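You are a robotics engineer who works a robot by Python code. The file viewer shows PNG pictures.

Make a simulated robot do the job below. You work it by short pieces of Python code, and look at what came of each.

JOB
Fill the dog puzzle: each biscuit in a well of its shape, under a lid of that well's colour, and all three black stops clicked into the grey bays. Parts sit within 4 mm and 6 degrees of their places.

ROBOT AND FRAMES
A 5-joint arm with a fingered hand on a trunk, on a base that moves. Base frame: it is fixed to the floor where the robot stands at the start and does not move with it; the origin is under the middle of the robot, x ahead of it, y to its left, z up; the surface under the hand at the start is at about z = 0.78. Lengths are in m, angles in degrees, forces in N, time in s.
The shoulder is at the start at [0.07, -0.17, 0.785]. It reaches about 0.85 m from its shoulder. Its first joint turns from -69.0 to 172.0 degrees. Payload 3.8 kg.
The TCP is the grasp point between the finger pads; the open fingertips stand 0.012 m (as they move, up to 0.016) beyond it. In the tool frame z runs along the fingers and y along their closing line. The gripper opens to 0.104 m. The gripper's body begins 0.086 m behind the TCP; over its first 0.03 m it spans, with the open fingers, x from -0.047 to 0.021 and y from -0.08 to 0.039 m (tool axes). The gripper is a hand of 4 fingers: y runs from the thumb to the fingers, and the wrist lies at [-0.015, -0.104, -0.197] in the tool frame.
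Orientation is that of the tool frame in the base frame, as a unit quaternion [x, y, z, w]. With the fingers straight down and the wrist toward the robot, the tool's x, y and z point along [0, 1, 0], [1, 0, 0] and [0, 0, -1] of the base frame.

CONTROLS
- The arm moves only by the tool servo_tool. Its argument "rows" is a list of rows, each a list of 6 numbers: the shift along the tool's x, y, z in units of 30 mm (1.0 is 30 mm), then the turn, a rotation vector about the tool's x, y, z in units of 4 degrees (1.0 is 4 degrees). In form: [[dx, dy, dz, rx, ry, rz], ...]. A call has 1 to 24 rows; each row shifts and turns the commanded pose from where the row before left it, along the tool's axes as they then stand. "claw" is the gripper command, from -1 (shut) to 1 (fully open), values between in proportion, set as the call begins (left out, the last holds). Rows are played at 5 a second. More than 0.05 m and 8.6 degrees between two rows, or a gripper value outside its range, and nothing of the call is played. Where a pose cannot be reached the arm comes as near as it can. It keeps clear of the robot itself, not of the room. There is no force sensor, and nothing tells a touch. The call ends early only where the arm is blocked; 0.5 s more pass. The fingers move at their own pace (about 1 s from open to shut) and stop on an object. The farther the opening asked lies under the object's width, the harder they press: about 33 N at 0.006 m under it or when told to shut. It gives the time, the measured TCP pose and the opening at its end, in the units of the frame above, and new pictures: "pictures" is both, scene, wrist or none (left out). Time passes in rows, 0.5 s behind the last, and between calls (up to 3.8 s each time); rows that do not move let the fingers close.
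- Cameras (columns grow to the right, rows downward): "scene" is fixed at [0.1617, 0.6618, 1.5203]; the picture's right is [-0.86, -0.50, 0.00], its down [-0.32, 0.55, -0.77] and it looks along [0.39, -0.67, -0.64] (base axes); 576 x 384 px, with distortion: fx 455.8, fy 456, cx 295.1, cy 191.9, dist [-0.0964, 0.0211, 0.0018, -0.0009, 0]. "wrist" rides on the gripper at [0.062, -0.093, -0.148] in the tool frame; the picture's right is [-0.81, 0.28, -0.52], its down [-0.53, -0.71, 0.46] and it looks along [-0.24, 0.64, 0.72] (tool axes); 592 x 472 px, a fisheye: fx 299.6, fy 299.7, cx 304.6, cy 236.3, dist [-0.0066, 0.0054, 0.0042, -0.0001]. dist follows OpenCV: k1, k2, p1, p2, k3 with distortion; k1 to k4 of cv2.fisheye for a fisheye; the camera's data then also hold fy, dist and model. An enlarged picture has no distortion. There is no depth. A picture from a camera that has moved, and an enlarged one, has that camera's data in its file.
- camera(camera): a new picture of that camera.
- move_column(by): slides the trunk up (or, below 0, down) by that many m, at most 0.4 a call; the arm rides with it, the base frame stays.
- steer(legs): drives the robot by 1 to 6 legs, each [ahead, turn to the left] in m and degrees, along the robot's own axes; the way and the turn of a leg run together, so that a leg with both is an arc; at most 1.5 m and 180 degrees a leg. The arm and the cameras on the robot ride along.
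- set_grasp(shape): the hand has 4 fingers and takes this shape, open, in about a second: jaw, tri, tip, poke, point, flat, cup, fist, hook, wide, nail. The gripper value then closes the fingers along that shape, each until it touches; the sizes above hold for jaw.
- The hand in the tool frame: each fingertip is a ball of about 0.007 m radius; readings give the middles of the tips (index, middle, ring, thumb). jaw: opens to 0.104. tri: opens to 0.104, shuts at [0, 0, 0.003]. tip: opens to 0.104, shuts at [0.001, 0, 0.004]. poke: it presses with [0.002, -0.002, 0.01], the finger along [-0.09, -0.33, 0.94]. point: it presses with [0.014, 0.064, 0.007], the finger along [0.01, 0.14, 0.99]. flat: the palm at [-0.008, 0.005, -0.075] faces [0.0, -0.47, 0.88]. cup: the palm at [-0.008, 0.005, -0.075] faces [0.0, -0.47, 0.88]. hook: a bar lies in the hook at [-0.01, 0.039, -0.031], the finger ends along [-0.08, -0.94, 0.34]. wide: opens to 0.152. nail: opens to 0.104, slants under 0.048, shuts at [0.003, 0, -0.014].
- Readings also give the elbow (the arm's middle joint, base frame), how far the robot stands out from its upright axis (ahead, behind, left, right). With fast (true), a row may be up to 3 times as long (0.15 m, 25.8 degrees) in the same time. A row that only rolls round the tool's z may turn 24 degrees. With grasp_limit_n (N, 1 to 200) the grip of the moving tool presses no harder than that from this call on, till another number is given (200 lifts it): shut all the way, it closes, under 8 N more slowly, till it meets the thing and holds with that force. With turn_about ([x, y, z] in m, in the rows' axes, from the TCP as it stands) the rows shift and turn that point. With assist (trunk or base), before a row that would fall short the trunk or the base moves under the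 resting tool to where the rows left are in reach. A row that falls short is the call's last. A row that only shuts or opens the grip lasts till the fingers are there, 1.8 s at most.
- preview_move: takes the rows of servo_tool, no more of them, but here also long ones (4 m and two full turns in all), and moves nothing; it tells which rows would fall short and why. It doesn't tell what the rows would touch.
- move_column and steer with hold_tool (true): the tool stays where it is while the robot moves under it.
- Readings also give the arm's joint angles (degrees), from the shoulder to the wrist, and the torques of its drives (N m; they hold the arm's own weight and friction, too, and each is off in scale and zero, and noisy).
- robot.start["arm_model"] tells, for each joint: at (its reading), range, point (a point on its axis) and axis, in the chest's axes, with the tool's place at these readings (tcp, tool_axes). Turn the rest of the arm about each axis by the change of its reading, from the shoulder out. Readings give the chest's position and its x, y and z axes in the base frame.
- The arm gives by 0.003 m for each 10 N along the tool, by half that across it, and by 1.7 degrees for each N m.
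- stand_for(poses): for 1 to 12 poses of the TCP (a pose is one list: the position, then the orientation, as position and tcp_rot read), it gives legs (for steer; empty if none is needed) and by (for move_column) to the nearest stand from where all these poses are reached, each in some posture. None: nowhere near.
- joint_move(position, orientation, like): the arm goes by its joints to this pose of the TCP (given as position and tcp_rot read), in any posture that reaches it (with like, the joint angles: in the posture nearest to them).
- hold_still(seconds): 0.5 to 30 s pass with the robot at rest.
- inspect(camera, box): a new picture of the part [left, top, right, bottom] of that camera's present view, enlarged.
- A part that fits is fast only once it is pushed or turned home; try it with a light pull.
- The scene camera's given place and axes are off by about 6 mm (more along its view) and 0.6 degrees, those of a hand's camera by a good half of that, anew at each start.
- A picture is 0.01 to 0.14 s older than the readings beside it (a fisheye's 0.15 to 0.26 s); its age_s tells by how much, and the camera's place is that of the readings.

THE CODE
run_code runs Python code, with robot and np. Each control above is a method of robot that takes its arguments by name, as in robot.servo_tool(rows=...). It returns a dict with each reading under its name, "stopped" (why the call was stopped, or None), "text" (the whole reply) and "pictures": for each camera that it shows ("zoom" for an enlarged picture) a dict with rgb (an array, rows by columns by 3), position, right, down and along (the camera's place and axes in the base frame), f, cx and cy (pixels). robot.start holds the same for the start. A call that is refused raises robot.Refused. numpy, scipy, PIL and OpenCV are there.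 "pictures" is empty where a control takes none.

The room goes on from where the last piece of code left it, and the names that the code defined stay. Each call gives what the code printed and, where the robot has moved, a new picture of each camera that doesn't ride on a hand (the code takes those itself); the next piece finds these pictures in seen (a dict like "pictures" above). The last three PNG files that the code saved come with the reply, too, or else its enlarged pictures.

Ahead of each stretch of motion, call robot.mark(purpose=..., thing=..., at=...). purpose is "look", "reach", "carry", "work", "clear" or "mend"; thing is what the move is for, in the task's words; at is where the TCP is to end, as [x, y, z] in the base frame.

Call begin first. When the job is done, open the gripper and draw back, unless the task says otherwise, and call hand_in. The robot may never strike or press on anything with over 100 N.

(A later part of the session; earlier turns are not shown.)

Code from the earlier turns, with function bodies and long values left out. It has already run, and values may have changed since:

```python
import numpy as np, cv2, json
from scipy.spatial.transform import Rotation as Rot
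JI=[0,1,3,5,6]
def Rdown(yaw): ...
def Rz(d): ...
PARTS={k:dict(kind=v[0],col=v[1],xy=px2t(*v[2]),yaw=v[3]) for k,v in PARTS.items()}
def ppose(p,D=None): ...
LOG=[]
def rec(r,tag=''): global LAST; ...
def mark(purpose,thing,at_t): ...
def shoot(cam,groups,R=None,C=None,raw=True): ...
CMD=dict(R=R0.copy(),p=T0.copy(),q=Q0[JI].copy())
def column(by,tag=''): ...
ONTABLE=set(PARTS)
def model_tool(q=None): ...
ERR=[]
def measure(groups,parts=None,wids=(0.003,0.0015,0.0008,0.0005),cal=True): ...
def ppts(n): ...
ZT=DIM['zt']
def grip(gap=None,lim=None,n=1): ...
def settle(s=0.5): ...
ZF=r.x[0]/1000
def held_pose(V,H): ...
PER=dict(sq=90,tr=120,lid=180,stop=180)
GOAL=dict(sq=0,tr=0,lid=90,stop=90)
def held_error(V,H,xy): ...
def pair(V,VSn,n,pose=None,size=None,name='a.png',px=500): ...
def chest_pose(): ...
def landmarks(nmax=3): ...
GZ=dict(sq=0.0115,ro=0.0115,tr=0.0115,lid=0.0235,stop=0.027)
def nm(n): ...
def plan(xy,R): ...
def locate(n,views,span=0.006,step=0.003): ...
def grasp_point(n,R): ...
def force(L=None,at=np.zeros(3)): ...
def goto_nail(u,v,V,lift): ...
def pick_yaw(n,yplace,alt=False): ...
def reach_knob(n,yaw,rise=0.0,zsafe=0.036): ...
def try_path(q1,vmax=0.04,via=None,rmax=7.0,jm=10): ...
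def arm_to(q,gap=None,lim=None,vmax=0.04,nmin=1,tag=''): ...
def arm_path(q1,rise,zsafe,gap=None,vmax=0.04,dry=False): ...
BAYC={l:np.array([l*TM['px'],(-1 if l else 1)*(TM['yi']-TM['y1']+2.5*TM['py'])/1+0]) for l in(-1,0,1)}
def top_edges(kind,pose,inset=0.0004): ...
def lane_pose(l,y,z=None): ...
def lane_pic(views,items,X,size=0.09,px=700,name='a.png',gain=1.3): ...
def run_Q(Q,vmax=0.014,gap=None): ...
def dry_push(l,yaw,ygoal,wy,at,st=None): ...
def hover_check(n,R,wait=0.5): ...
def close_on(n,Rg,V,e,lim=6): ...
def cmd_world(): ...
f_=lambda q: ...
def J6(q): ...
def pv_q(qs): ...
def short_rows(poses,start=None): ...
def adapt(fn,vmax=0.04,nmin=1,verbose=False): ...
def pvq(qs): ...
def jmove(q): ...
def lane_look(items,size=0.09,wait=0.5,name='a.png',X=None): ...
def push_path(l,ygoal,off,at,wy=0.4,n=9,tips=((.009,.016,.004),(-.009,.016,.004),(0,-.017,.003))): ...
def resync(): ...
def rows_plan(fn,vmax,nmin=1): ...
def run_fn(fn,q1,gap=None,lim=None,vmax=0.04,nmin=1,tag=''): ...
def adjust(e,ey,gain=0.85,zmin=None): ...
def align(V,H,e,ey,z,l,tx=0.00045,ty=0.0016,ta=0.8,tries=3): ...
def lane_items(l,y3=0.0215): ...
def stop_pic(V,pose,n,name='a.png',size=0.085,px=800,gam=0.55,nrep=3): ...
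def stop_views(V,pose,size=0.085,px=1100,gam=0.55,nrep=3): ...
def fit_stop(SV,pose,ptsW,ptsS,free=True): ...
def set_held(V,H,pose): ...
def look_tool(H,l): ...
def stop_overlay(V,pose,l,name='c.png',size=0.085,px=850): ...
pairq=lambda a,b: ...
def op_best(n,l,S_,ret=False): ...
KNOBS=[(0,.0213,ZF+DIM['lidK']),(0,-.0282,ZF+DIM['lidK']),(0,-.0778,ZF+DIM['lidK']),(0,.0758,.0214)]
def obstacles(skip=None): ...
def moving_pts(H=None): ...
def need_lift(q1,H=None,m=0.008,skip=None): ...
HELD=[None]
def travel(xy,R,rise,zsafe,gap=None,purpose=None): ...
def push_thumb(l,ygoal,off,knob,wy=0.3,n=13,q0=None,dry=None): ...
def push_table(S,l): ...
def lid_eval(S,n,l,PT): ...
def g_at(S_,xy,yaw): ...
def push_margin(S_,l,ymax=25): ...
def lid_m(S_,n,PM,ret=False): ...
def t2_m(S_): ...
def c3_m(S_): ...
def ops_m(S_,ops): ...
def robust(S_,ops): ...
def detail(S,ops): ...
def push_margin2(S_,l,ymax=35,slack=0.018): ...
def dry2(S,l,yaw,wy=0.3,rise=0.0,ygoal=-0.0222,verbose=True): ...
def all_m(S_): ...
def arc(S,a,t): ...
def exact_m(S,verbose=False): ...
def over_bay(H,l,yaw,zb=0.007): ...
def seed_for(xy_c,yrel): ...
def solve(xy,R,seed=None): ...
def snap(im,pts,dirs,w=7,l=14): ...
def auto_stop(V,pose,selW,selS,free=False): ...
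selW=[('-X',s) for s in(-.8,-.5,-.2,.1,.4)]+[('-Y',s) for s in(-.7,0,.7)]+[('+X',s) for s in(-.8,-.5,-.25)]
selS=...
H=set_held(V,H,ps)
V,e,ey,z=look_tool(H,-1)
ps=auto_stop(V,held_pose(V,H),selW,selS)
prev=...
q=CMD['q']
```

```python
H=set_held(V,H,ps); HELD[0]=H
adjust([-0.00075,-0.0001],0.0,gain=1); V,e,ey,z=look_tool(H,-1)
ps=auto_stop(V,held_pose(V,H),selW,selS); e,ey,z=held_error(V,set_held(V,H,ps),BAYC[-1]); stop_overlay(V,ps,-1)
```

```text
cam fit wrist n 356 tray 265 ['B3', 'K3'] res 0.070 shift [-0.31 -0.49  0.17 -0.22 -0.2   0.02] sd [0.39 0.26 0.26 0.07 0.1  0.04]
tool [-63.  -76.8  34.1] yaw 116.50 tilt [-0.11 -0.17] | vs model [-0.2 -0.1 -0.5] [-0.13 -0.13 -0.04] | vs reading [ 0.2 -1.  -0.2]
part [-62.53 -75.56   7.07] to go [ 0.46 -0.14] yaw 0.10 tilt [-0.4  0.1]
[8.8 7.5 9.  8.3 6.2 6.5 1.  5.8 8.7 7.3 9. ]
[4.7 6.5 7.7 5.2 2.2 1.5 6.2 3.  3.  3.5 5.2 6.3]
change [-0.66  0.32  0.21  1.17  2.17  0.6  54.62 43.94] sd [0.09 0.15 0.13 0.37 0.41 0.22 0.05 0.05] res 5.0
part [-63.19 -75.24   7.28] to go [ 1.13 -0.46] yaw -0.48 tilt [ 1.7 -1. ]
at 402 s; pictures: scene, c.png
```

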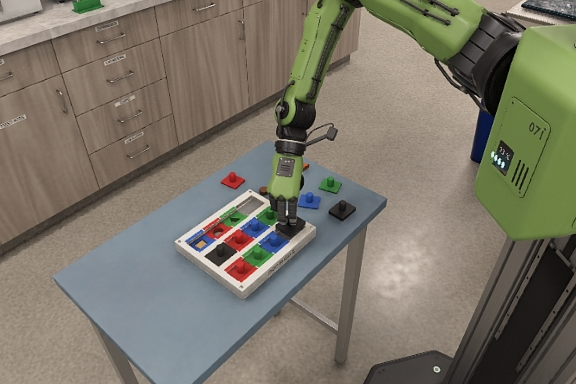

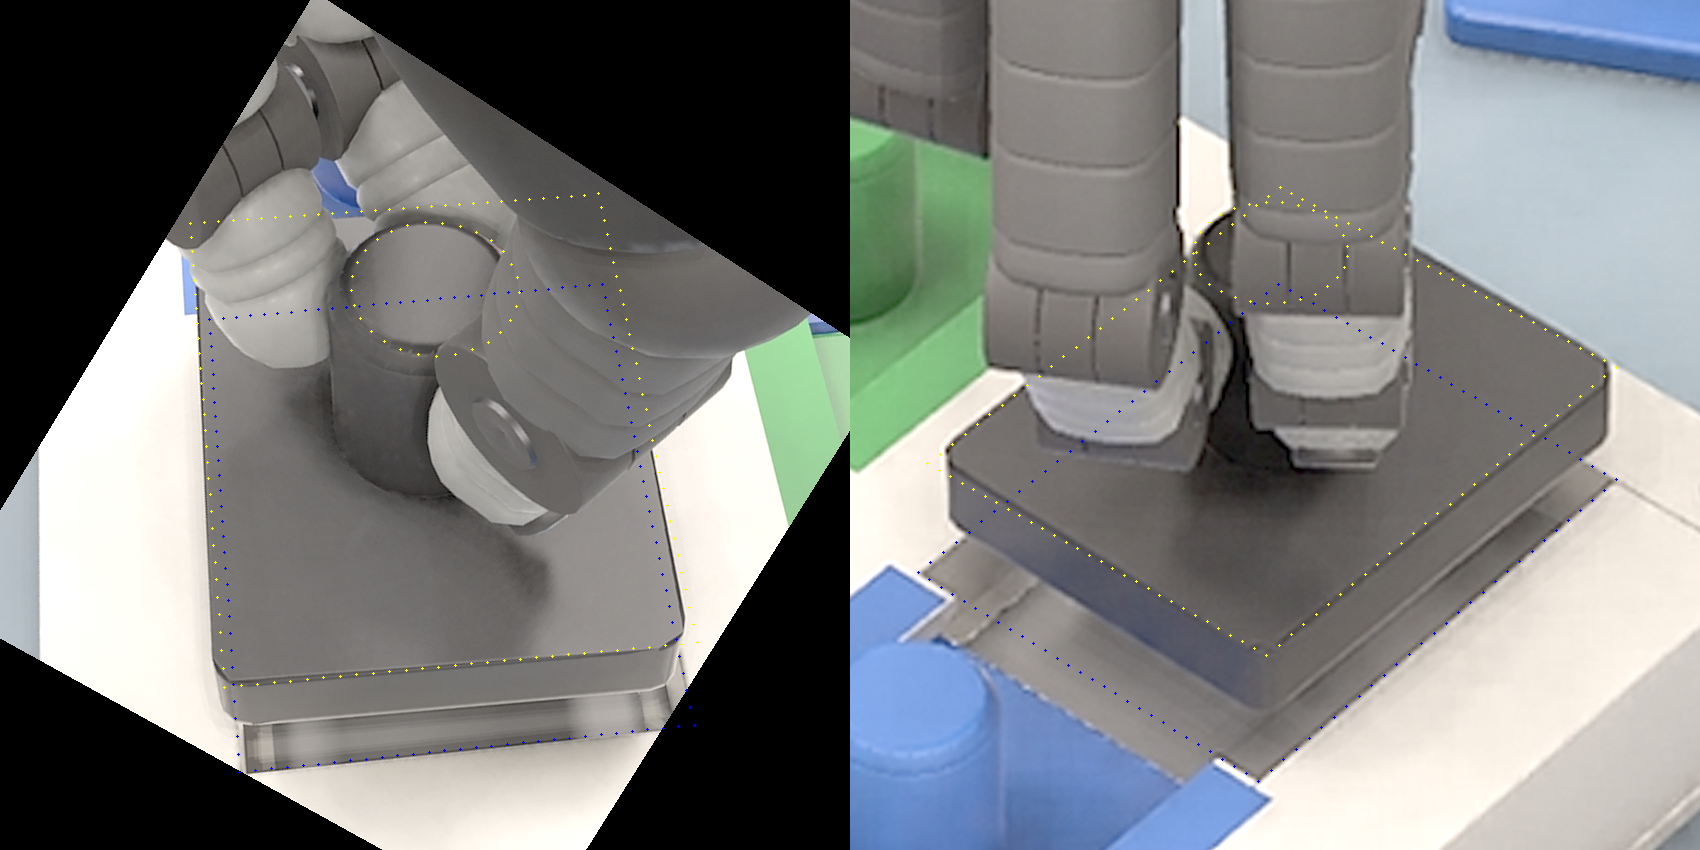

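```python
for L in LOG[346:]: print(L['t'],L['tag'],L['finger_gap'],np.round(np.array(L['fingertips'])*1000,1).tolist())
p1=held_pose(V,H); p1=(Rz(-2)@p1[0],p1[1]+[-.0005,0,0])
for _ in range(2): p1=auto_stop(V,p1,selW,selS)
held_error(V,set_held(V,H,p1),BAYC[-1]); stop_overlay(V,p1,-1)
```

```text
390.1 grip 0.0105 [[8.6, 11.7, 3.6], [-9.1, 12.6, 4.9], [-25.2, -7.4, -57.4], [0.6, -13.7, 3.2]]
390.6 hold 0.009 [[8.6, 11.7, 3.6], [-7.3, 10.9, 3.6], [-25.3, -7.1, -61.4], [0.6, -13.7, 3.2]]
391.7  0.0091 [[8.6, 11.7, 3.6], [-8.7, 11.3, 4.3], [-24.8, -4.7, -66.4], [0.6, -13.7, 3.2]]
394.2 jmove 0.009 [[8.6, 11.7, 3.6], [-8.8, 10.3, 4.2], [-24.8, -4.7, -66.4], [0.6, -13.7, 3.2]]
396.5  0.009 [[8.6, 11.7, 3.6], [-8.8, 10.3, 4.2], [-24.8, -4.7, -66.4], [0.6, -13.7, 3.2]]
397.0 hold 0.009 [[8.6, 11.7, 3.6], [-8.8, 10.3, 4.2], [-24.8, -4.7, -66.4], [0.6, -13.7, 3.2]]
397.5  0.009 [[8.6, 11.7, 3.6], [-8.8, 10.3, 4.2], [-24.8, -4.7, -66.4], [0.6, -13.7, 3.2]]
398.0 hold 0.0089 [[9.0, 11.1, 4.1], [-9.7, 10.9, 3.8], [-25.2, -3.6, -65.6], [0.6, -13.7, 3.2]]
398.4  0.0089 [[9.0, 11.1, 4.1], [-9.7, 10.9, 3.8], [-25.2, -3.6, -65.6], [0.6, -13.7, 3.2]]
398.9 hold 0.0089 [[9.0, 11.1, 4.1], [-9.7, 10.9, 3.8], [-25.2, -3.6, -65.6], [0.6, -13.7, 3.2]]
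399.5  0.0089 [[9.0, 11.1, 4.1], [-9.7, 10.9, 3.8], [-25.2, -3.6, -65.6], [0.6, -13.7, 3.2]]
400.0 hold 0.0089 [[9.0, 11.1, 4.1], [-9.7, 10.9, 3.8], [-25.2, -3.6, -65.6], [0.6, -13.7, 3.2]]
400.5  0.0089 [[9.0, 11.1, 4.1], [-9.7, 10.9, 3.8], [-25.2, -3.6, -65.6], [0.6, -13.7, 3.2]]
401.0 hold 0.0089 [[9.0, 11.1, 4.1], [-9.7, 10.9, 3.8], [-25.2, -3.6, -65.6], [0.6, -13.7, 3.2]]
401.6  0.0098 [[9.0, 11.1, 4.1], [-9.0, 9.4, 4.1], [-25.2, -3.6, -65.6], [0.6, -13.7, 3.2]]
402.1 hold 0.0098 [[9.0, 11.1, 4.1], [-9.0, 9.4, 4.1], [-25.2, -3.6, -65.6], [0.6, -13.7, 3.2]]
[5.  2.  0.5 2.8 4.5 0.2 1.  0.5 2.5 0.2 1.7]
[9.  6.5 2.5 8.8 6.5 4.  3.5 8.8 6.5 3.5 8.3 7.5]
change [-0.35 -0.04  0.33  0.35  1.56  1.04 54.62 43.98] sd [0.08 0.15 0.13 0.38 0.42 0.22 0.05 0.05] res 1.0
[1.8 1.  0.3 0.3 0.  0.5 1.  0.2 0.5 0.7 1. ]
[0.3 2.  3.8 0.5 0.5 0.5 1.  0.5 0.5 1.3 1.8 2. ]
change [-0.02  0.02  0.02  0.07  0.11  0.05 54.62 43.98] sd [0.08 0.15 0.13 0.37 0.42 0.22 0.05 0.05] res 0.9
part [-63.4  -75.58   7.43] to go [ 1.34 -0.11] yaw 1.01 tilt [ 1.2 -0.3]
at 402 s; pictures: c.png
```

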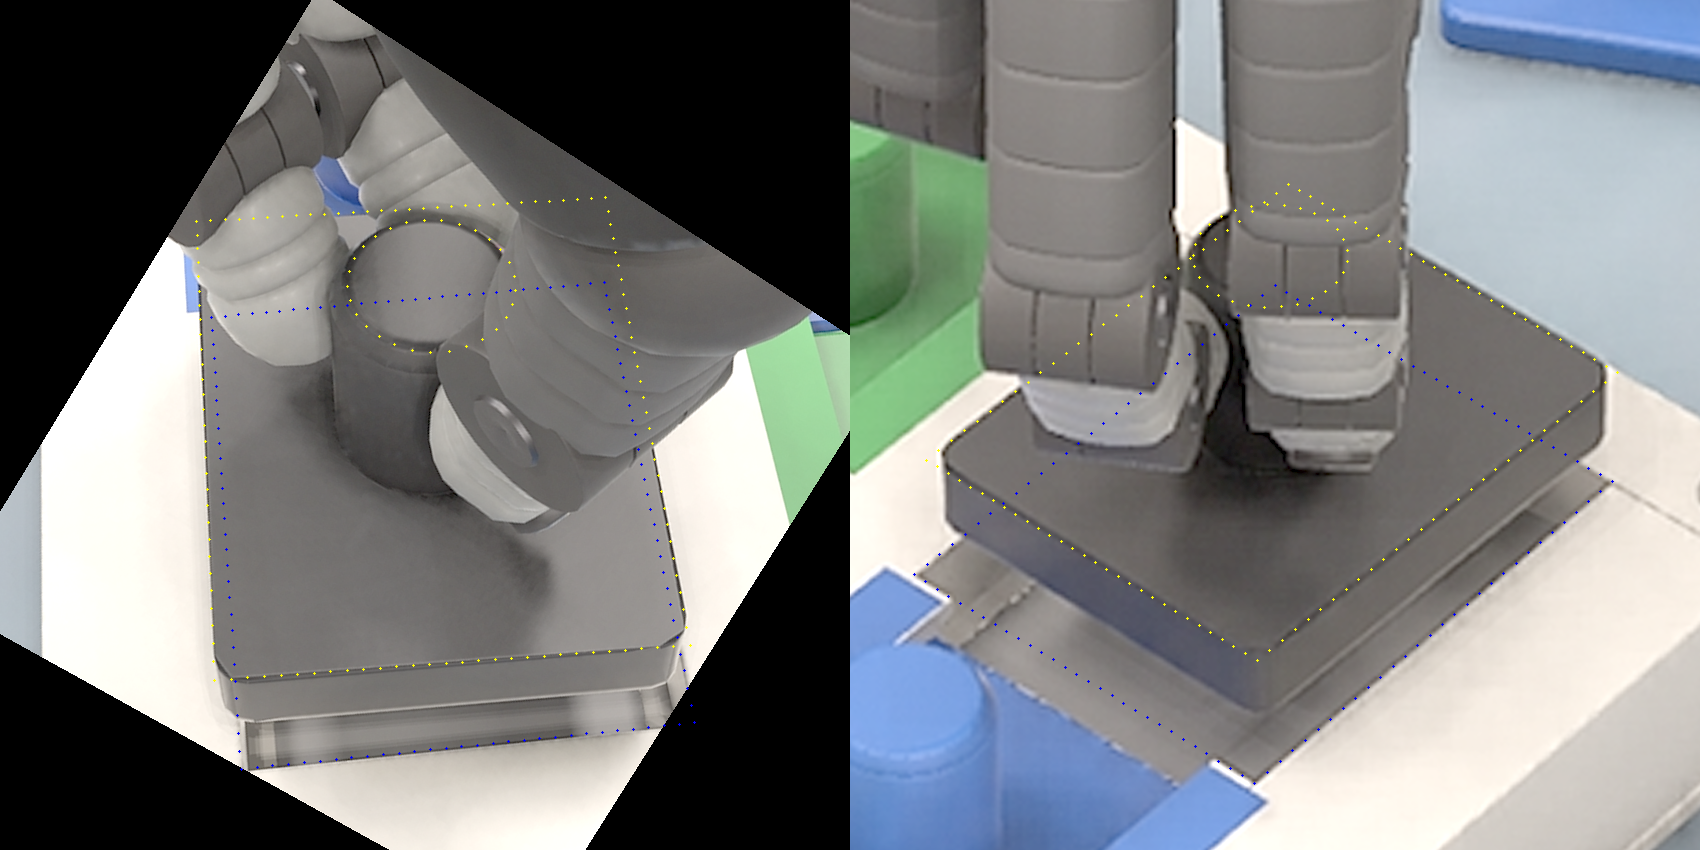

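```python
H=set_held(V,H,p1); HELD[0]=H
adjust([0.0009,-0.0001],1.0,gain=1); column(0.0012-0.0074-0.0005); V,e,ey,z=look_tool(H,-1)
p1=held_pose(V,H)
for _ in range(2): p1=auto_stop(V,p1,selW,selS)
e,ey,z=held_error(V,set_held(V,H,p1),BAYC[-1]); stop_overlay(V,p1,-1); print(force(),LAST['fingertips'])
```

```text
cam fit wrist n 341 tray 252 ['B3', 'K3'] res 0.069 shift [-0.64 -0.17  0.17 -0.14 -0.11 -0.08] sd [0.36 0.27 0.27 0.07 0.1  0.04]
tool [-62.4 -76.7  28.5] yaw 117.46 tilt [-0.14 -0.11] | vs model [-0.5  0.1  0.1] [-0.16 -0.07 -0.08] | vs reading [-0.2 -0.6 -0.1]
part [-62.87 -75.46   1.85] to go [ 0.8  -0.23] yaw 0.05 tilt [ 1.3 -0.2]
[1.5 0.7 0.3 0.3 0.3 0.5 1.  0.2 0.5 0.7 1. ]
[0.5 2.  4.2 1.2 1.5 1.7 0.  0.3 0.  1.  2.8 2.5]
change [-0.02  0.    0.    0.03  0.04  0.05 54.62 43.98] sd [0.08 0.15 0.13 0.37 0.42 0.22 0.05 0.05] res 1.1
[1.5 1.  0.5 0.5 0.5 0.5 1.  0.3 0.5 0.8 0.8]
[0.  2.  4.2 1.3 1.5 1.5 0.  0.3 0.  1.  2.2 2.2]
change [-0.   -0.   -0.    0.01  0.    0.02 54.62 43.98] sd [0.08 0.15 0.13 0.37 0.42 0.22 0.05 0.05] res 1.1
part [-62.89 -75.46   1.84] to go [ 0.83 -0.23] yaw -0.02 tilt [ 1.3 -0.2]
[-0.1886 -0.7096  0.2561] [[0.009, 0.0111, 0.0041], [-0.009, 0.0094, 0.0041], [-0.0252, -0.0036, -0.0656], [0.0006, -0.0137, 0.0032]]
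at 404 s; pictures: scene, c.png
```

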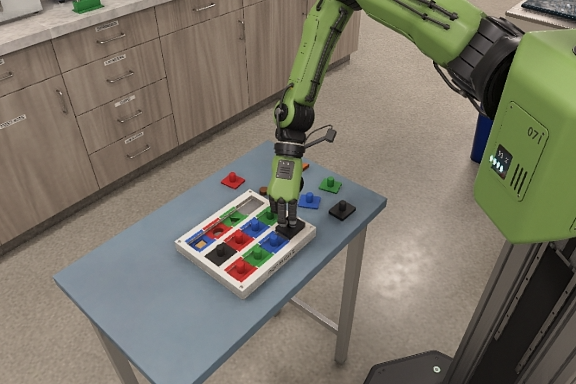

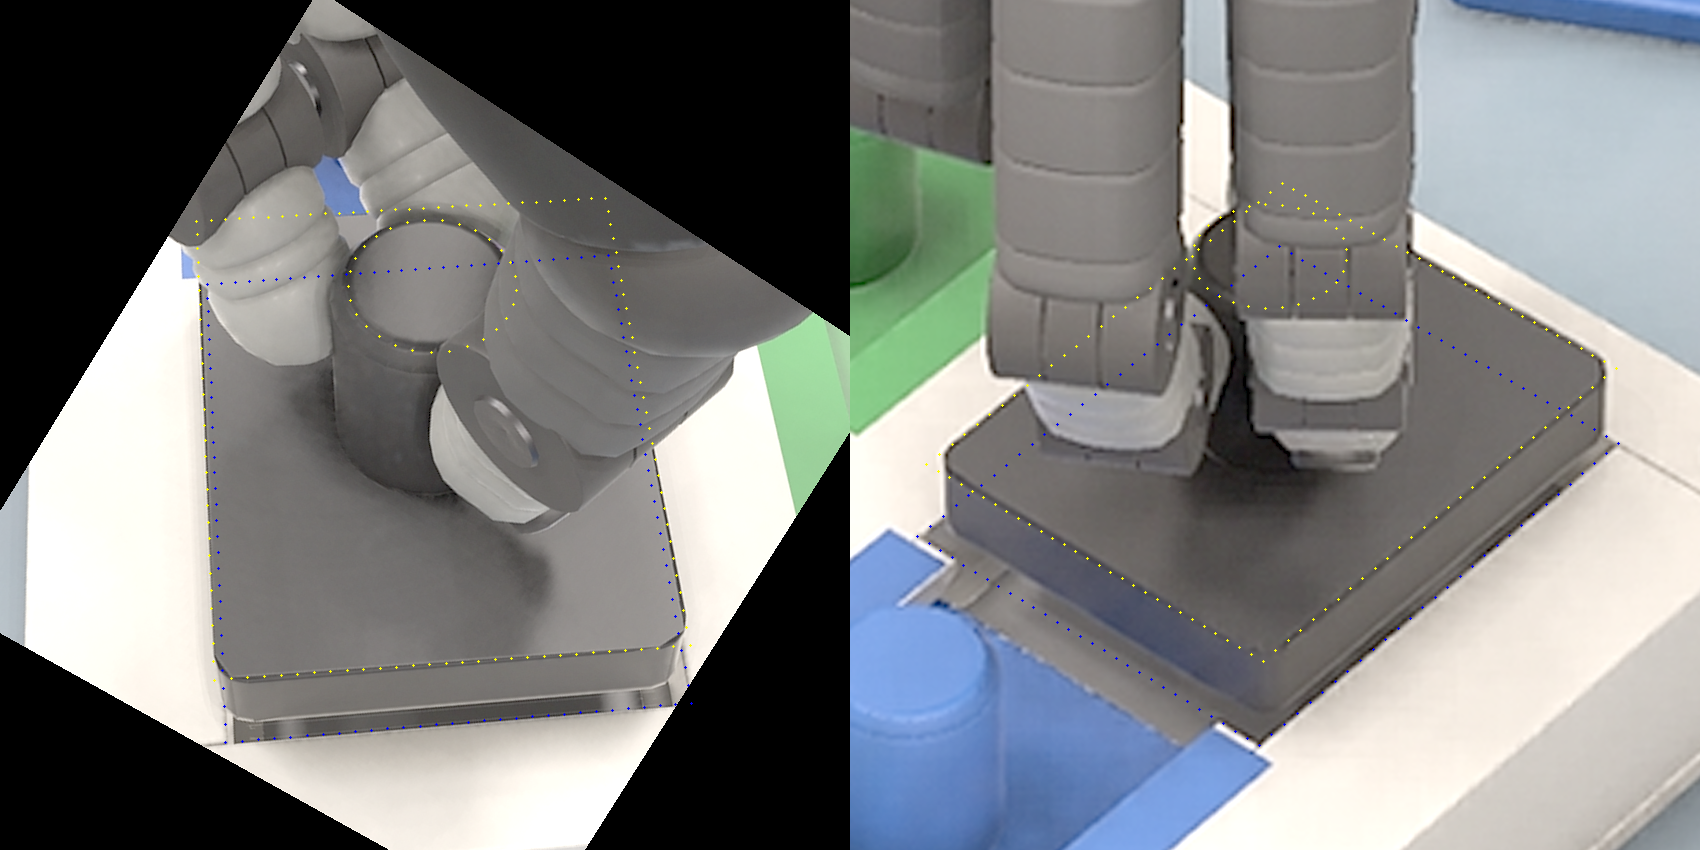

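```python
H=set_held(V,H,p1); HELD[0]=H
column(-0.0024); adjust([0.0004,-0.0001],0.0,gain=1); V,e,ey,z=look_tool(H,-1)
p1=held_pose(V,H)
for _ in range(2): p1=auto_stop(V,p1,selW,selS)
e,ey,z=held_error(V,set_held(V,H,p1),BAYC[-1]); stop_overlay(V,p1,-1); print(force(),LAST['fingertips'])
```

```text
cam fit wrist n 336 tray 247 ['B3', 'K3'] res 0.070 shift [-1.32  0.89  0.6  -0.17 -0.2  -0.09] sd [0.35 0.26 0.28 0.07 0.09 0.04]
tool [-62.3 -77.   26.1] yaw 117.45 tilt [-0.17 -0.2 ] | vs model [-0.8 -0.1  0.1] [-0.19 -0.15 -0.09] | vs reading [-0.6  0.4  0.3]
part [-62.66 -75.81  -0.56] to go [0.59 0.11] yaw -0.01 tilt [ 1.2 -0.2]
[1.5 1.  0.5 0.5 0.5 0.8 2.7 0.3 0.5 0.8 1. ]
[1.2 0.8 3.  1.3 1.2 1.5 1.  1.  0.8 0.3 2.2 2. ]
change [ 0.   -0.01 -0.1   0.06  0.08 -0.01 54.62 43.98] sd [0.08 0.15 0.13 0.37 0.42 0.22 0.05 0.05] res 0.9
[1.2 0.8 0.3 0.3 0.3 1.8 1.8 1.2 0.2 0.5 0.7]
[1.3 1.  3.8 0.7 1.  1.3 1.  0.3 0.  1.  1.5 1.3]
change [ 0.01  0.    0.   -0.01 -0.03 -0.   54.62 43.98] sd [0.08 0.15 0.13 0.37 0.43 0.22 0.05 0.05] res 0.9
part [-62.65 -75.82  -0.65] to go [0.59 0.12] yaw 0.01 tilt [ 1.3 -0.3]
[ 0.2689  0.4262 -0.1113] [[0.009, 0.0111, 0.0041], [-0.009, 0.0094, 0.0041], [-0.0252, -0.0036, -0.0656], [0.0006, -0.0137, 0.0032]]
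at 405 s; pictures: scene, c.png
```

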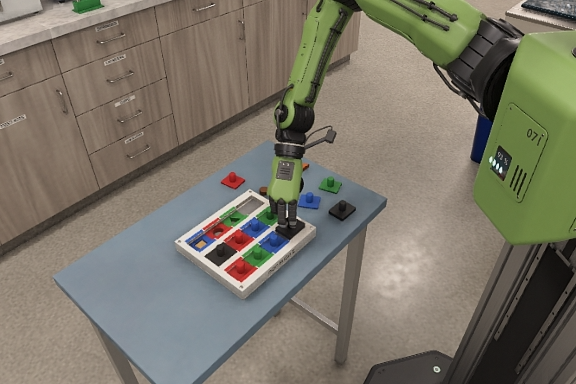

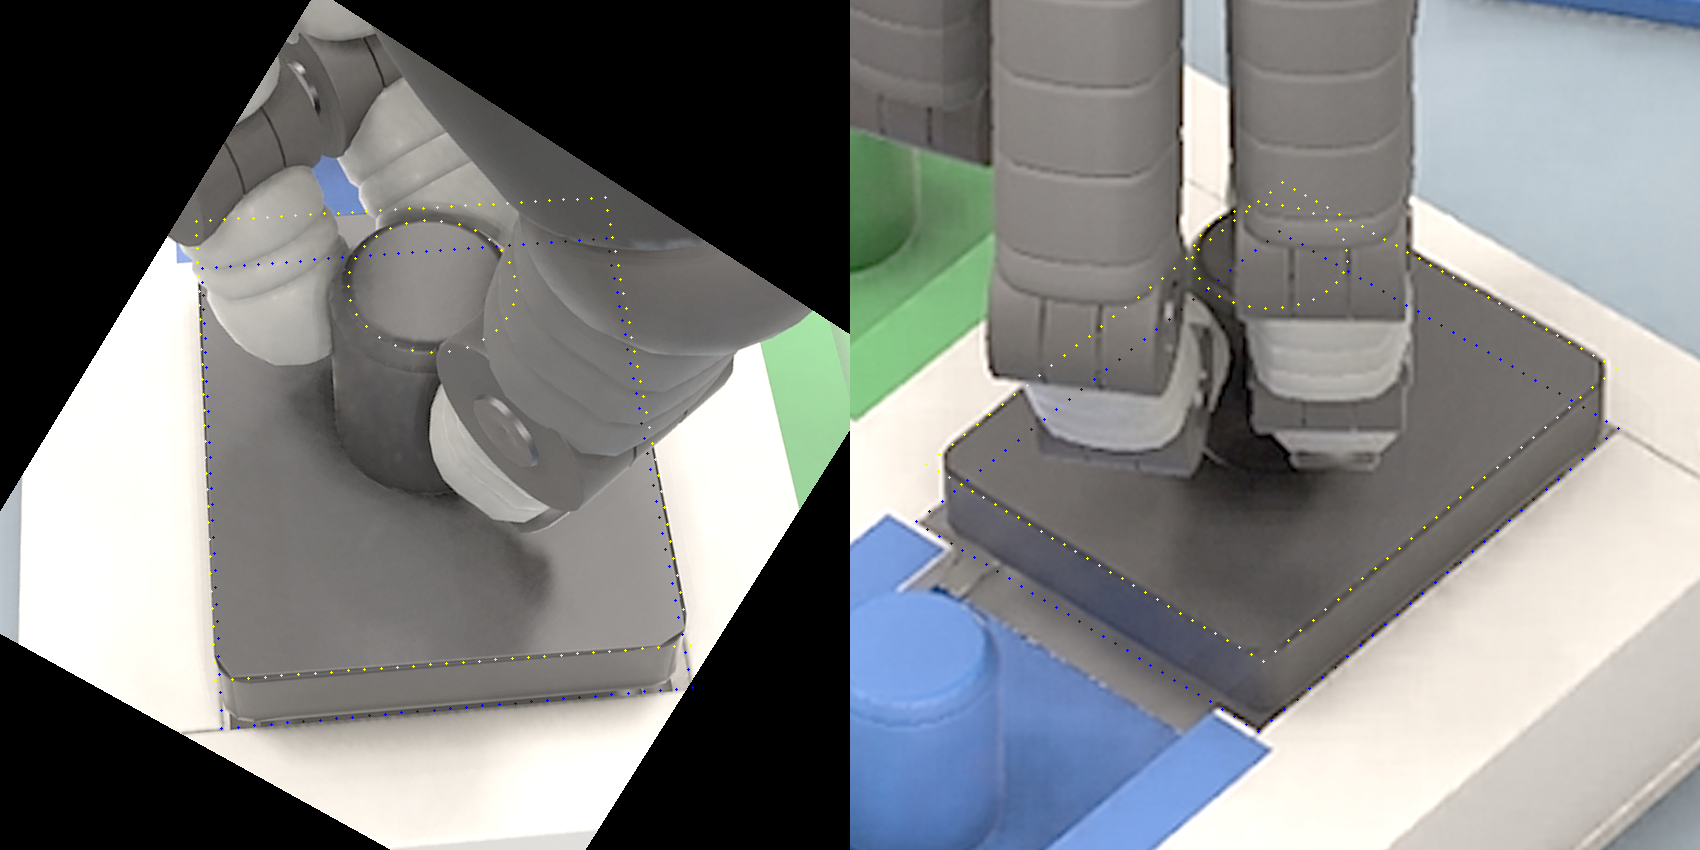

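```python
H=set_held(V,H,p1); HELD[0]=H
column(-0.0045); V,e,ey,z=look_tool(H,-1)
p1=auto_stop(V,held_pose(V,H),selW,selS)
e,ey,z=held_error(V,set_held(V,H,p1),BAYC[-1]); stop_overlay(V,p1,-1); print(force(),LAST['fingertips'])
```

```text
cam fit wrist n 338 tray 249 ['B3', 'K3'] res 0.078 shift [ 0.63 -0.33 -0.45 -0.13 -0.15 -0.05] sd [0.34 0.27 0.28 0.07 0.1  0.04]
tool [-62.1 -77.3  21.4] yaw 117.49 tilt [-0.13 -0.15] | vs model [-0.6 -0.3 -0.1] [-0.15 -0.11 -0.05] | vs reading [ 1.1 -0.7 -0.7]
part [-62.48 -76.04  -5.32] to go [0.42 0.34] yaw -0.03 tilt [ 1.3 -0.3]
[0.5 0.  0.3 0.8 1.  2.2 1.3 1.3 2.2 1.2 0.8]
[1.5 3.5 4.8 1.3 0.3 1.7 5.7 3.  2.3 1.5 1.  0.3]
change [-0.03  0.2   0.1   0.56  0.37 -0.25 54.62 43.99] sd [0.08 0.15 0.13 0.37 0.42 0.22 0.05 0.05] res 0.8
part [-62.51 -75.83  -5.22] to go [0.44 0.13] yaw 0.22 tilt [ 1.7 -0.9]
[-0.0094  2.1721 -1.3521] [[0.009, 0.0111, 0.0041], [-0.009, 0.0094, 0.0041], [-0.0252, -0.0036, -0.0656], [0.0006, -0.0137, 0.0032]]
at 406 s; pictures: scene, c.png
```

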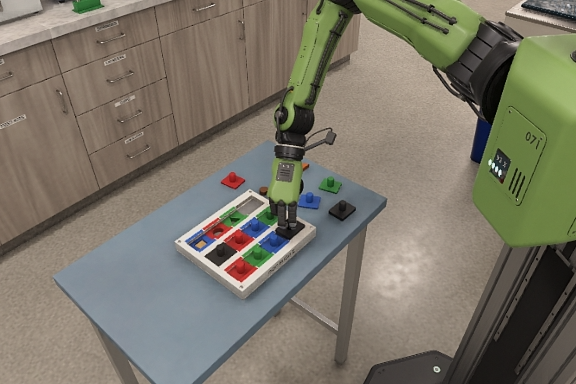

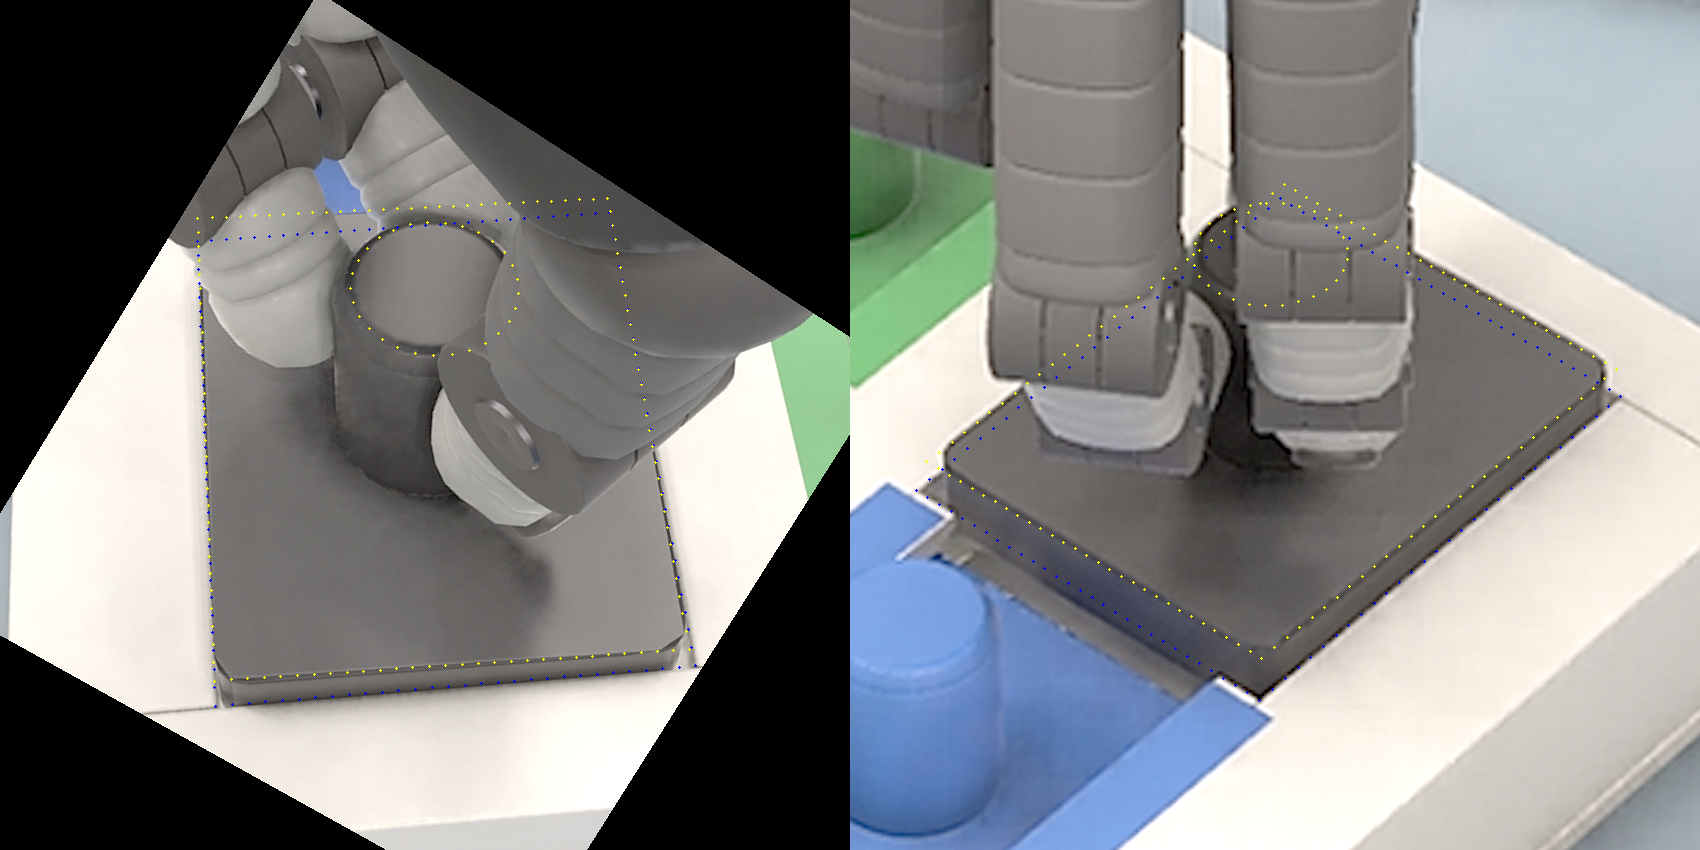

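```python
H=set_held(V,H,p1); HELD[0]=H
mark('work','black stop',np.r_[V['pt'][:2],V['pt'][2]+ZF-z])
grip(None,20); column(ZF-0.003-z); print(force()); V,e,ey,z=look_tool(H,-1)
p1=(Rz(90) if held_pose(V,H)[0][1,0]>0 else Rz(-90),np.r_[BAYC[-1],-0.00915])
for _ in range(2): p1=auto_stop(V,p1,selW,selS)
e,ey,z=held_error(V,set_held(V,H,p1),BAYC[-1]); stop_overlay(V,p1,-1); print(force(),LAST['fingertips'])
```

```text
grip: t 406.9 gap 0.0088 tips [[0.0084, 0.012, 0.0041], [-0.0083, 0.0108, 0.0039], [-0.0253, -0.0043, -0.0641], [-0.0003, -0.0124, 0.0035]] None
[ 2.1541 -0.6311 13.1969]
cam fit wrist n 325 tray 253 ['B3', 'K3'] res 0.070 shift [-1.05 -1.14  0.01 -0.31 -0.1  -0.15] sd [0.35 0.26 0.25 0.07 0.1  0.04]
tool [-62.2 -76.   16.2] yaw 117.50 tilt [ 0.05 -0.1 ] | vs model [-0.7  1.   3. ] [ 0.03 -0.06 -0.03] | vs reading [-0.5 -2.  -0.6]
part [-62.64 -74.46 -10.43] to go [ 0.58 -1.24] yaw 0.21 tilt [ 1.8 -1.1]
[2.2 1.5 0.  1.5 3.2 2.3 7.2 7.2 5.3 4.  2.7]
[9.  5.2 0.7 1.7 1.2 1.  0.7 8.5 6.8 4.7 0.7 0.2]
change [ 0.01  0.03 -0.59  0.04  0.48 -0.9  54.63 44.  ] sd [0.08 0.15 0.13 0.38 0.43 0.22 0.05 0.05] res 1.7
[1.  0.3 0.3 0.3 0.3 7.3 3.5 0.5 0.2 0.2 0.5]
[1.3 0.5 2.2 3.8 2.  0.5 2.8 2.3 0.5 0.8 0.5 1.2]
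change [ 0.04 -0.12 -0.07  0.17 -0.55  0.28 54.64 43.99] sd [0.08 0.15 0.13 0.38 0.44 0.21 0.05 0.05] res 1.4
part [-62.02 -75.79  -9.81] to go [-0.05  0.1 ] yaw 0.62 tilt [-0.1 -0.2]
[ 2.0164 -4.3705 17.9637] [[0.0086, 0.0105, 0.0036], [-0.0092, 0.0096, 0.003], [-0.0249, -0.0037, -0.0652], [0.0005, -0.0136, 0.0028]]
at 408 s; pictures: scene, c.png
```

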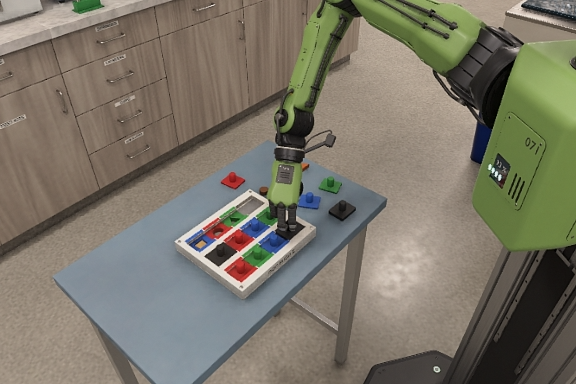

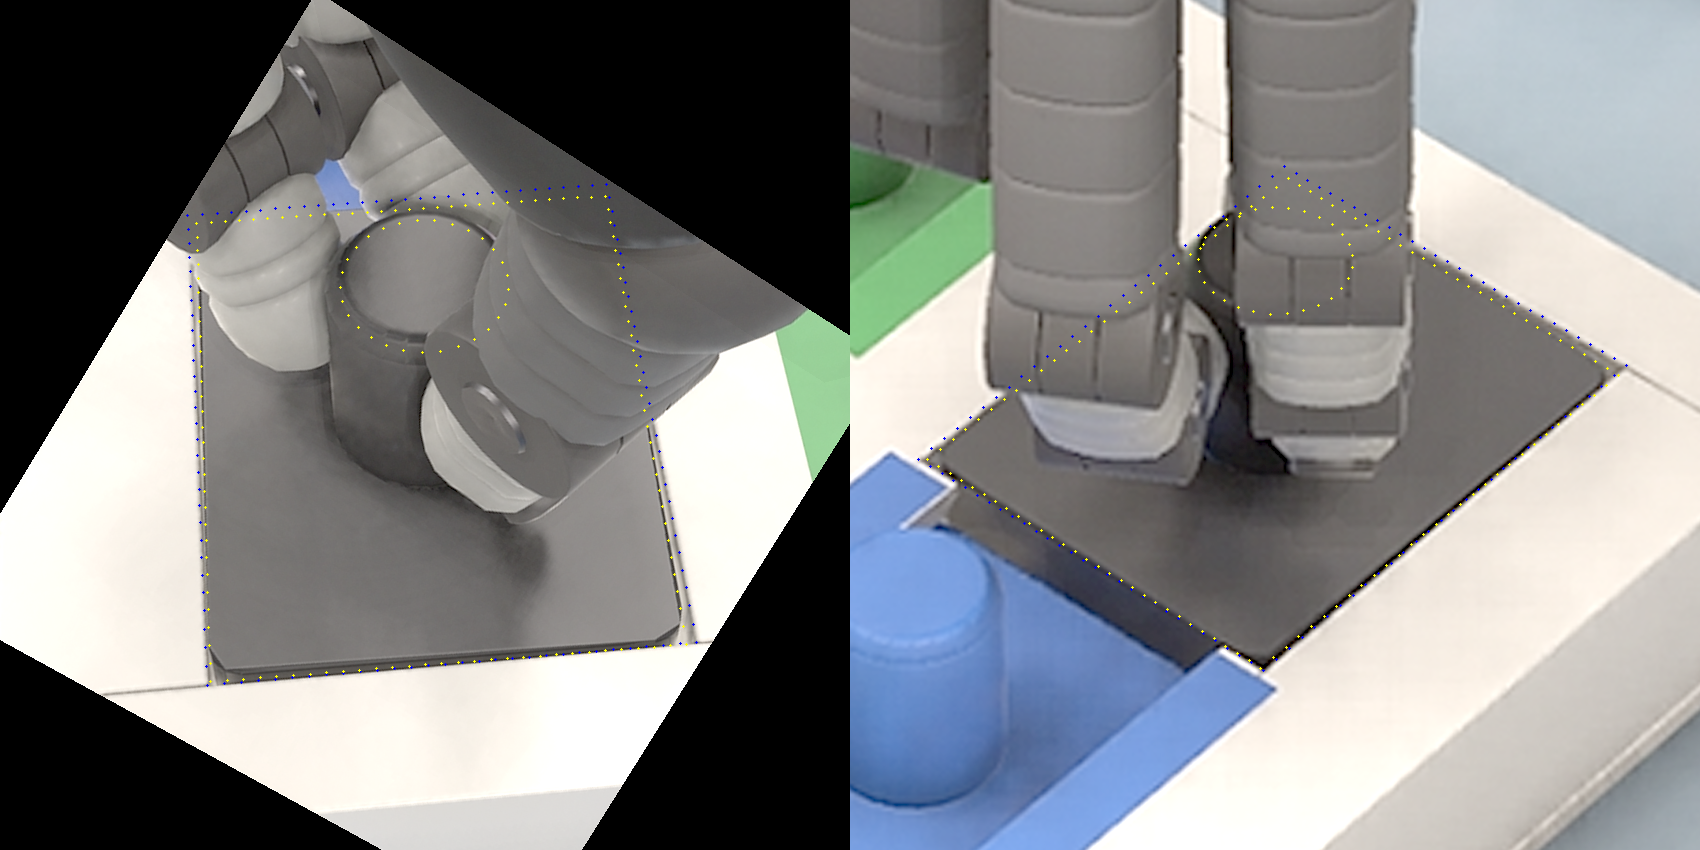

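```python
grip(None,4); column(0.009); print(force()); V,e,ey,z=look_tool(H,-1)
p1=(p1[0],np.r_[BAYC[-1],-0.00915])
for _ in range(2): p1=auto_stop(V,p1,selW,selS)
e,ey,z=held_error(V,set_held(V,H,p1),BAYC[-1]); stop_overlay(V,p1,-1); print(force(),LAST['fingertips'])
```

```text
grip: t 408.7 gap 0.0103 tips [[0.0086, 0.0105, 0.0036], [-0.0092, 0.009, 0.0041], [-0.0249, -0.0037, -0.0652], [-0.0003, -0.0144, 0.0027]] None
[-0.5959  2.1675 -9.6605]
cam fit wrist n 341 tray 257 ['B3', 'K3'] res 0.069 shift [ 0.08 -0.67  0.11 -0.31 -0.19 -0.06] sd [0.35 0.27 0.25 0.08 0.09 0.04]
tool [-61.7 -76.7  20.4] yaw 117.48 tilt [-0.13 -0.01] | vs model [-0.2  0.2 -1.8] [-0.15  0.04 -0.05] | vs reading [ 0.7 -1.5 -0.5]
part [-62.21 -75.29  -6.21] to go [ 0.15 -0.41] yaw 0.23 tilt [ 1.9 -0.9]
[1.  0.3 0.7 1.5 1.7 0.8 6.  4.  2.7 2.5 2.2]
[5.7 5.3 3.3 1.5 0.2 1.7 3.8 6.5 6.  4.8 3.5 3.3]
change [-0.03  0.07 -0.55  0.05  0.58 -0.25 54.63 43.99] sd [0.08 0.15 0.13 0.38 0.44 0.22 0.05 0.05] res 1.5
[1.3 0.  0.  0.2 0.2 2.  3.8 0.8 0.3 0.8 1. ]
[1.5 0.5 2.  4.5 2.2 0.5 3.3 2.  1.  0.8 0.5 0.8]
change [-0.01  0.1   0.07 -0.08  0.02  0.01 54.63 43.98] sd [0.08 0.15 0.13 0.38 0.44 0.21 0.05 0.05] res 0.9
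part [-62.1  -75.53  -9.64] to go [ 0.04 -0.17] yaw 0.86 tilt [ 0.5 -0.2]
[-0.4651  2.8763 -8.7454] [[0.0092, 0.0128, 0.0055], [-0.009, 0.0112, 0.0036], [-0.0252, -0.0044, -0.0633], [-0.0002, -0.0142, 0.0035]]
at 410 s; pictures: scene, c.png
```

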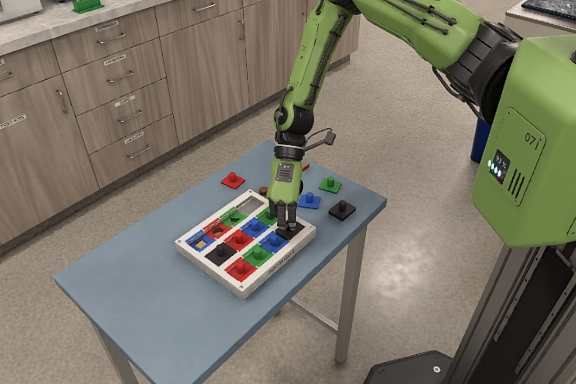

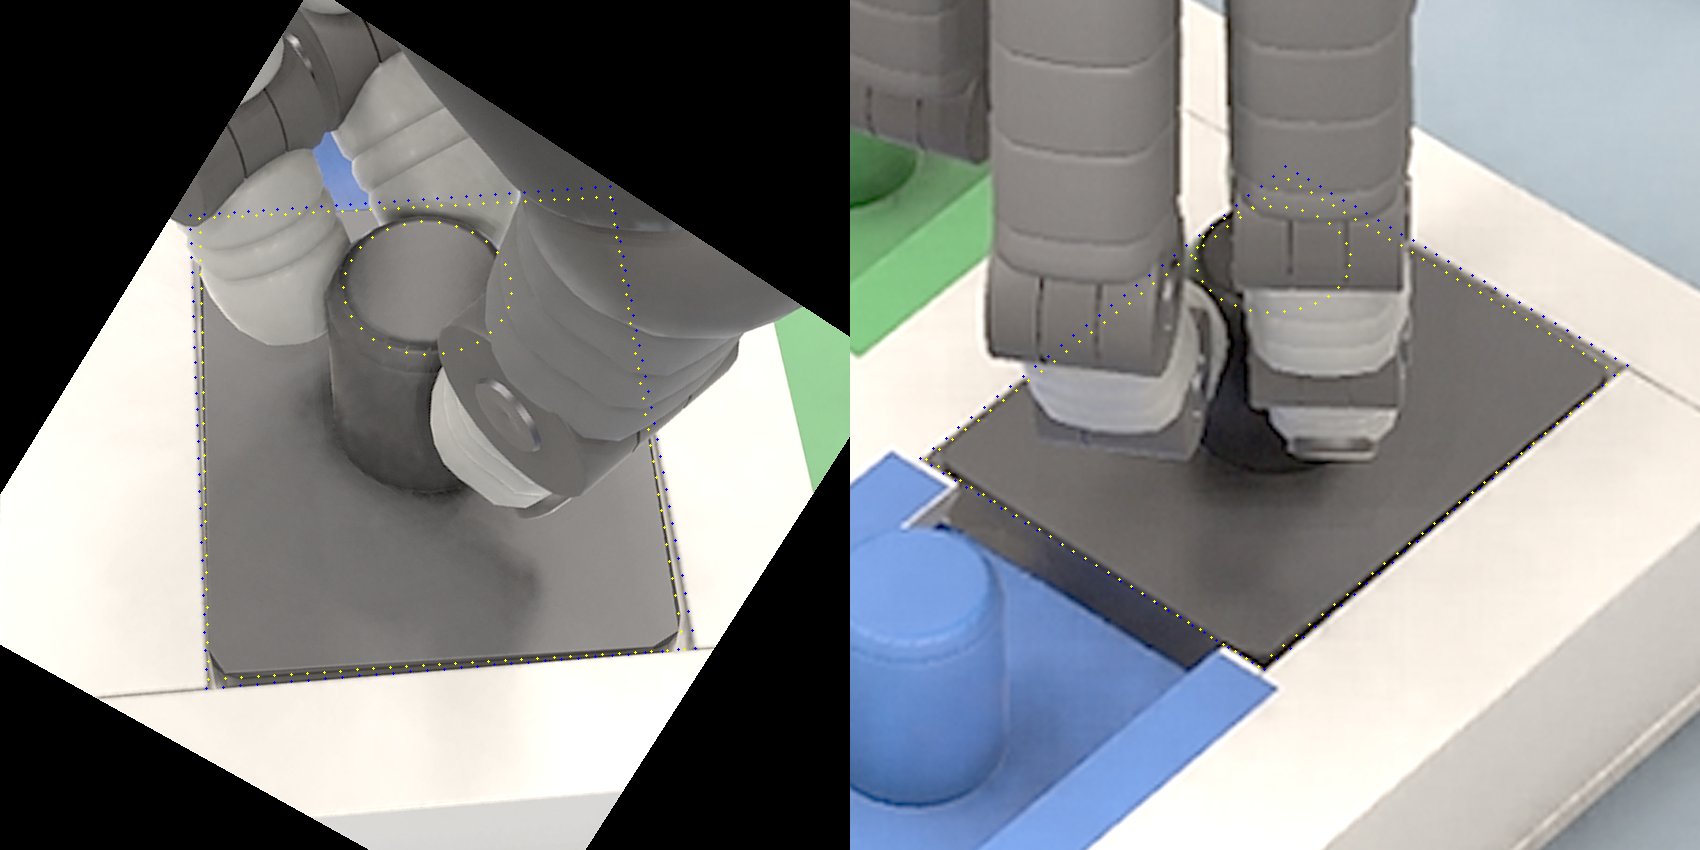

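```python
VS_=shoot('scene',[(ppts('T2'),96),(ppts('C3'),96)],raw=False)
print(PARTS['T2']); old=dict(PARTS['T2'])
locate('T2',[VS_]); pair(VS_,VS_,'T2',ppose(PARTS['T2']))
```

```text
{'kind': 'tr', 'col': 'o', 'xy': array([ 0.0773, -0.2985]), 'yaw': np.float64(120.53313426290254)}
located T2 (35, array([ 0.0791, -0.2983]), np.float64(120.22738122624693))
at 410 s; pictures: a.png
```

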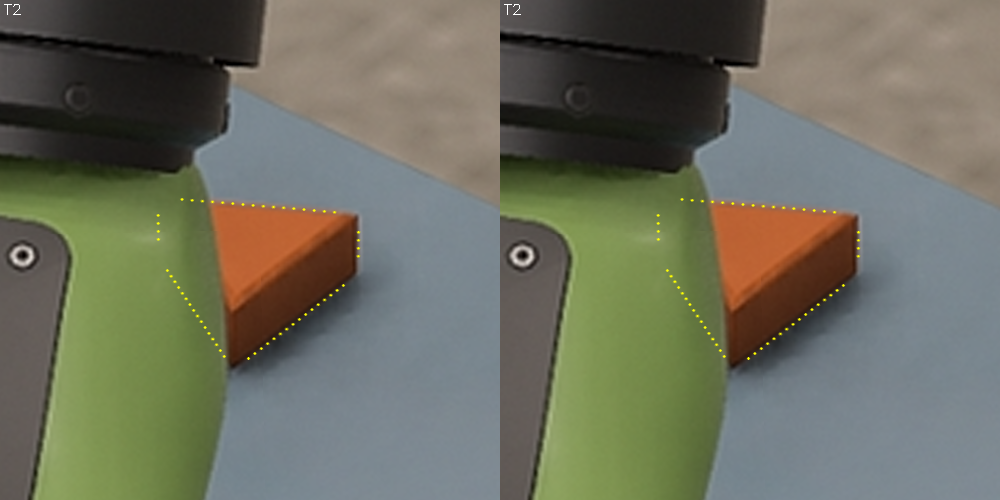

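```python
PARTS['K2']['lane']=-1; KNOBS.append((-0.062,-0.0757,0.0214)); HELD[0]=None; ONTABLE.add('T2')
Rg=Rdown(1.5); q_,z_=plan(grasp_point('T2',Rg),Rg); print(np.round(q_),z_,need_lift(q_),GOAL,PER)
mark('clear','black stop',model_tool()[1]+[0,0,.03])
xy=grasp_point('T2',Rg); zg=ZT+GZ['tr']
travel(xy,Rg,0.02,0.026,0.031,('reach',nm('T2'),np.r_[xy,zg]))
settle(); V=measure([(ppts('T2'),98)]+landmarks(),parts=sorted(ONTABLE-{'T2'})); VSn=shoot('scene',[(ppts('T2'),96)],raw=False)
locate('T2',[V,VSn],span=0.003); e=grasp_point('T2',Rg)-V['pt'][:2]; print(e*1000); pair(V,VSn,'T2',ppose(PARTS['T2']))
```

```text
[-58.  77.  96. -35. 121.] -0.07314192357331752 0.07609569693461066 {'sq': 0, 'tr': 0, 'lid': 90, 'stop': 90} {'sq': 90, 'tr': 120, 'lid': 180, 'stop': 180}
grip: t 411.4 gap 0.0295 tips [[0.0085, 0.023, 0.0039], [-0.0089, 0.0238, 0.0038], [-0.0251, -0.0072, -0.0568], [0.0005, -0.0243, 0.0029]] None
cam fit wrist n 371 tray 106 ['B3', 'C3', 'G3', 'R1'] res 0.071 shift [-0.41  1.78 -0.6   0.06 -0.22 -0.17] sd [0.32 0.35 0.25 0.08 0.08 0.04]
tool [  78.8 -298.    26.4] yaw 1.36 tilt [-0.04  0.01] | vs model [-0.2  0.9  0.3] [-0.05  0.02 -0.14] | vs reading [-0.   1.6 -0.3]
located T2 (96, array([ 0.079, -0.298]), np.float64(120.05536243826131))
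[-0.1353 -0.4102]
at 416 s; pictures: scene, a.png
```

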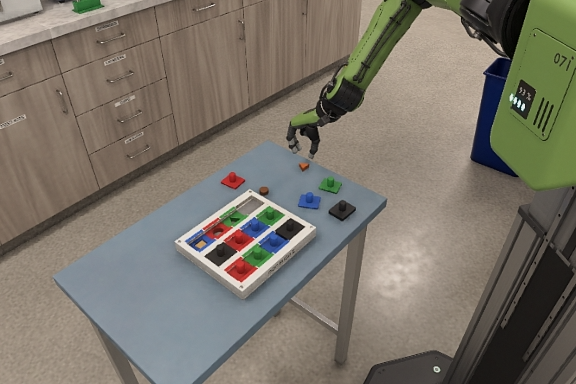

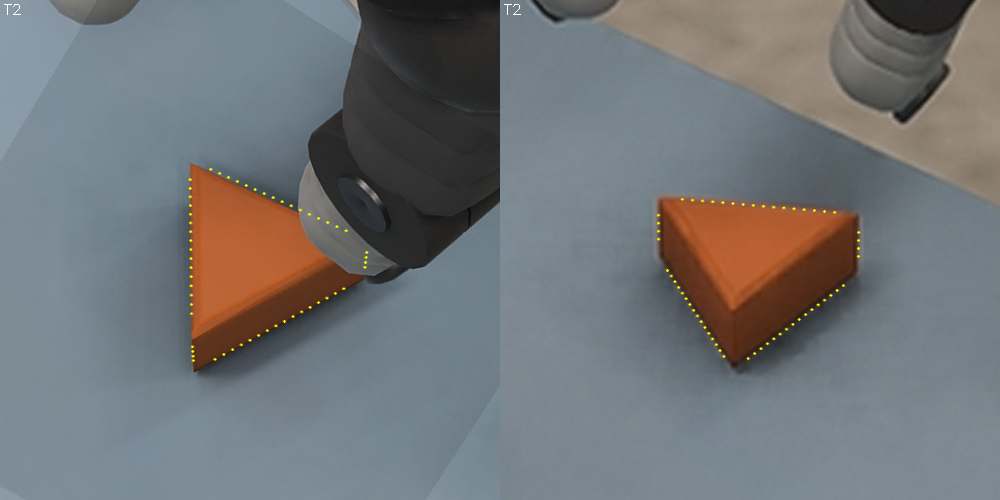

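```python
column(zg-V['pt'][2]); V,e=hover_check('T2',Rg); print('dz',(zg-V['pt'][2])*1000,LAST['fingertips'],force())
pair(V,shoot('scene',[(V['pt'],96)],raw=False),'T2',ppose(PARTS['T2']))
```

```text
cam fit wrist n 321 tray 77 ['B3', 'C3', 'G3', 'R1'] res 0.066 shift [-0.26  0.26 -0.39  0.06 -0.08 -0.04] sd [0.27 0.4  0.3  0.11 0.09 0.06]
tool [  78.5 -297.9  -16.6] yaw 1.49 tilt [0.05 0.08] | vs model [-0.5  1.1 -0.5] [ 0.05  0.08 -0.01] | vs reading [-0.1  0.4 -0.3]
   T2 wrist [32] moved [-0.43  0.4  -0.06] res 0.03
to go [-0.2 -0.2] in tool axes [-0.2 -0.3]
dz 0.8565751589374171 [[0.0085, 0.023, 0.0039], [-0.0089, 0.0238, 0.0038], [-0.0251, -0.0072, -0.0568], [0.0, -0.0232, 0.003]] [ 0.7921  0.3112 -3.1219]
at 417 s; pictures: scene, a.png
```

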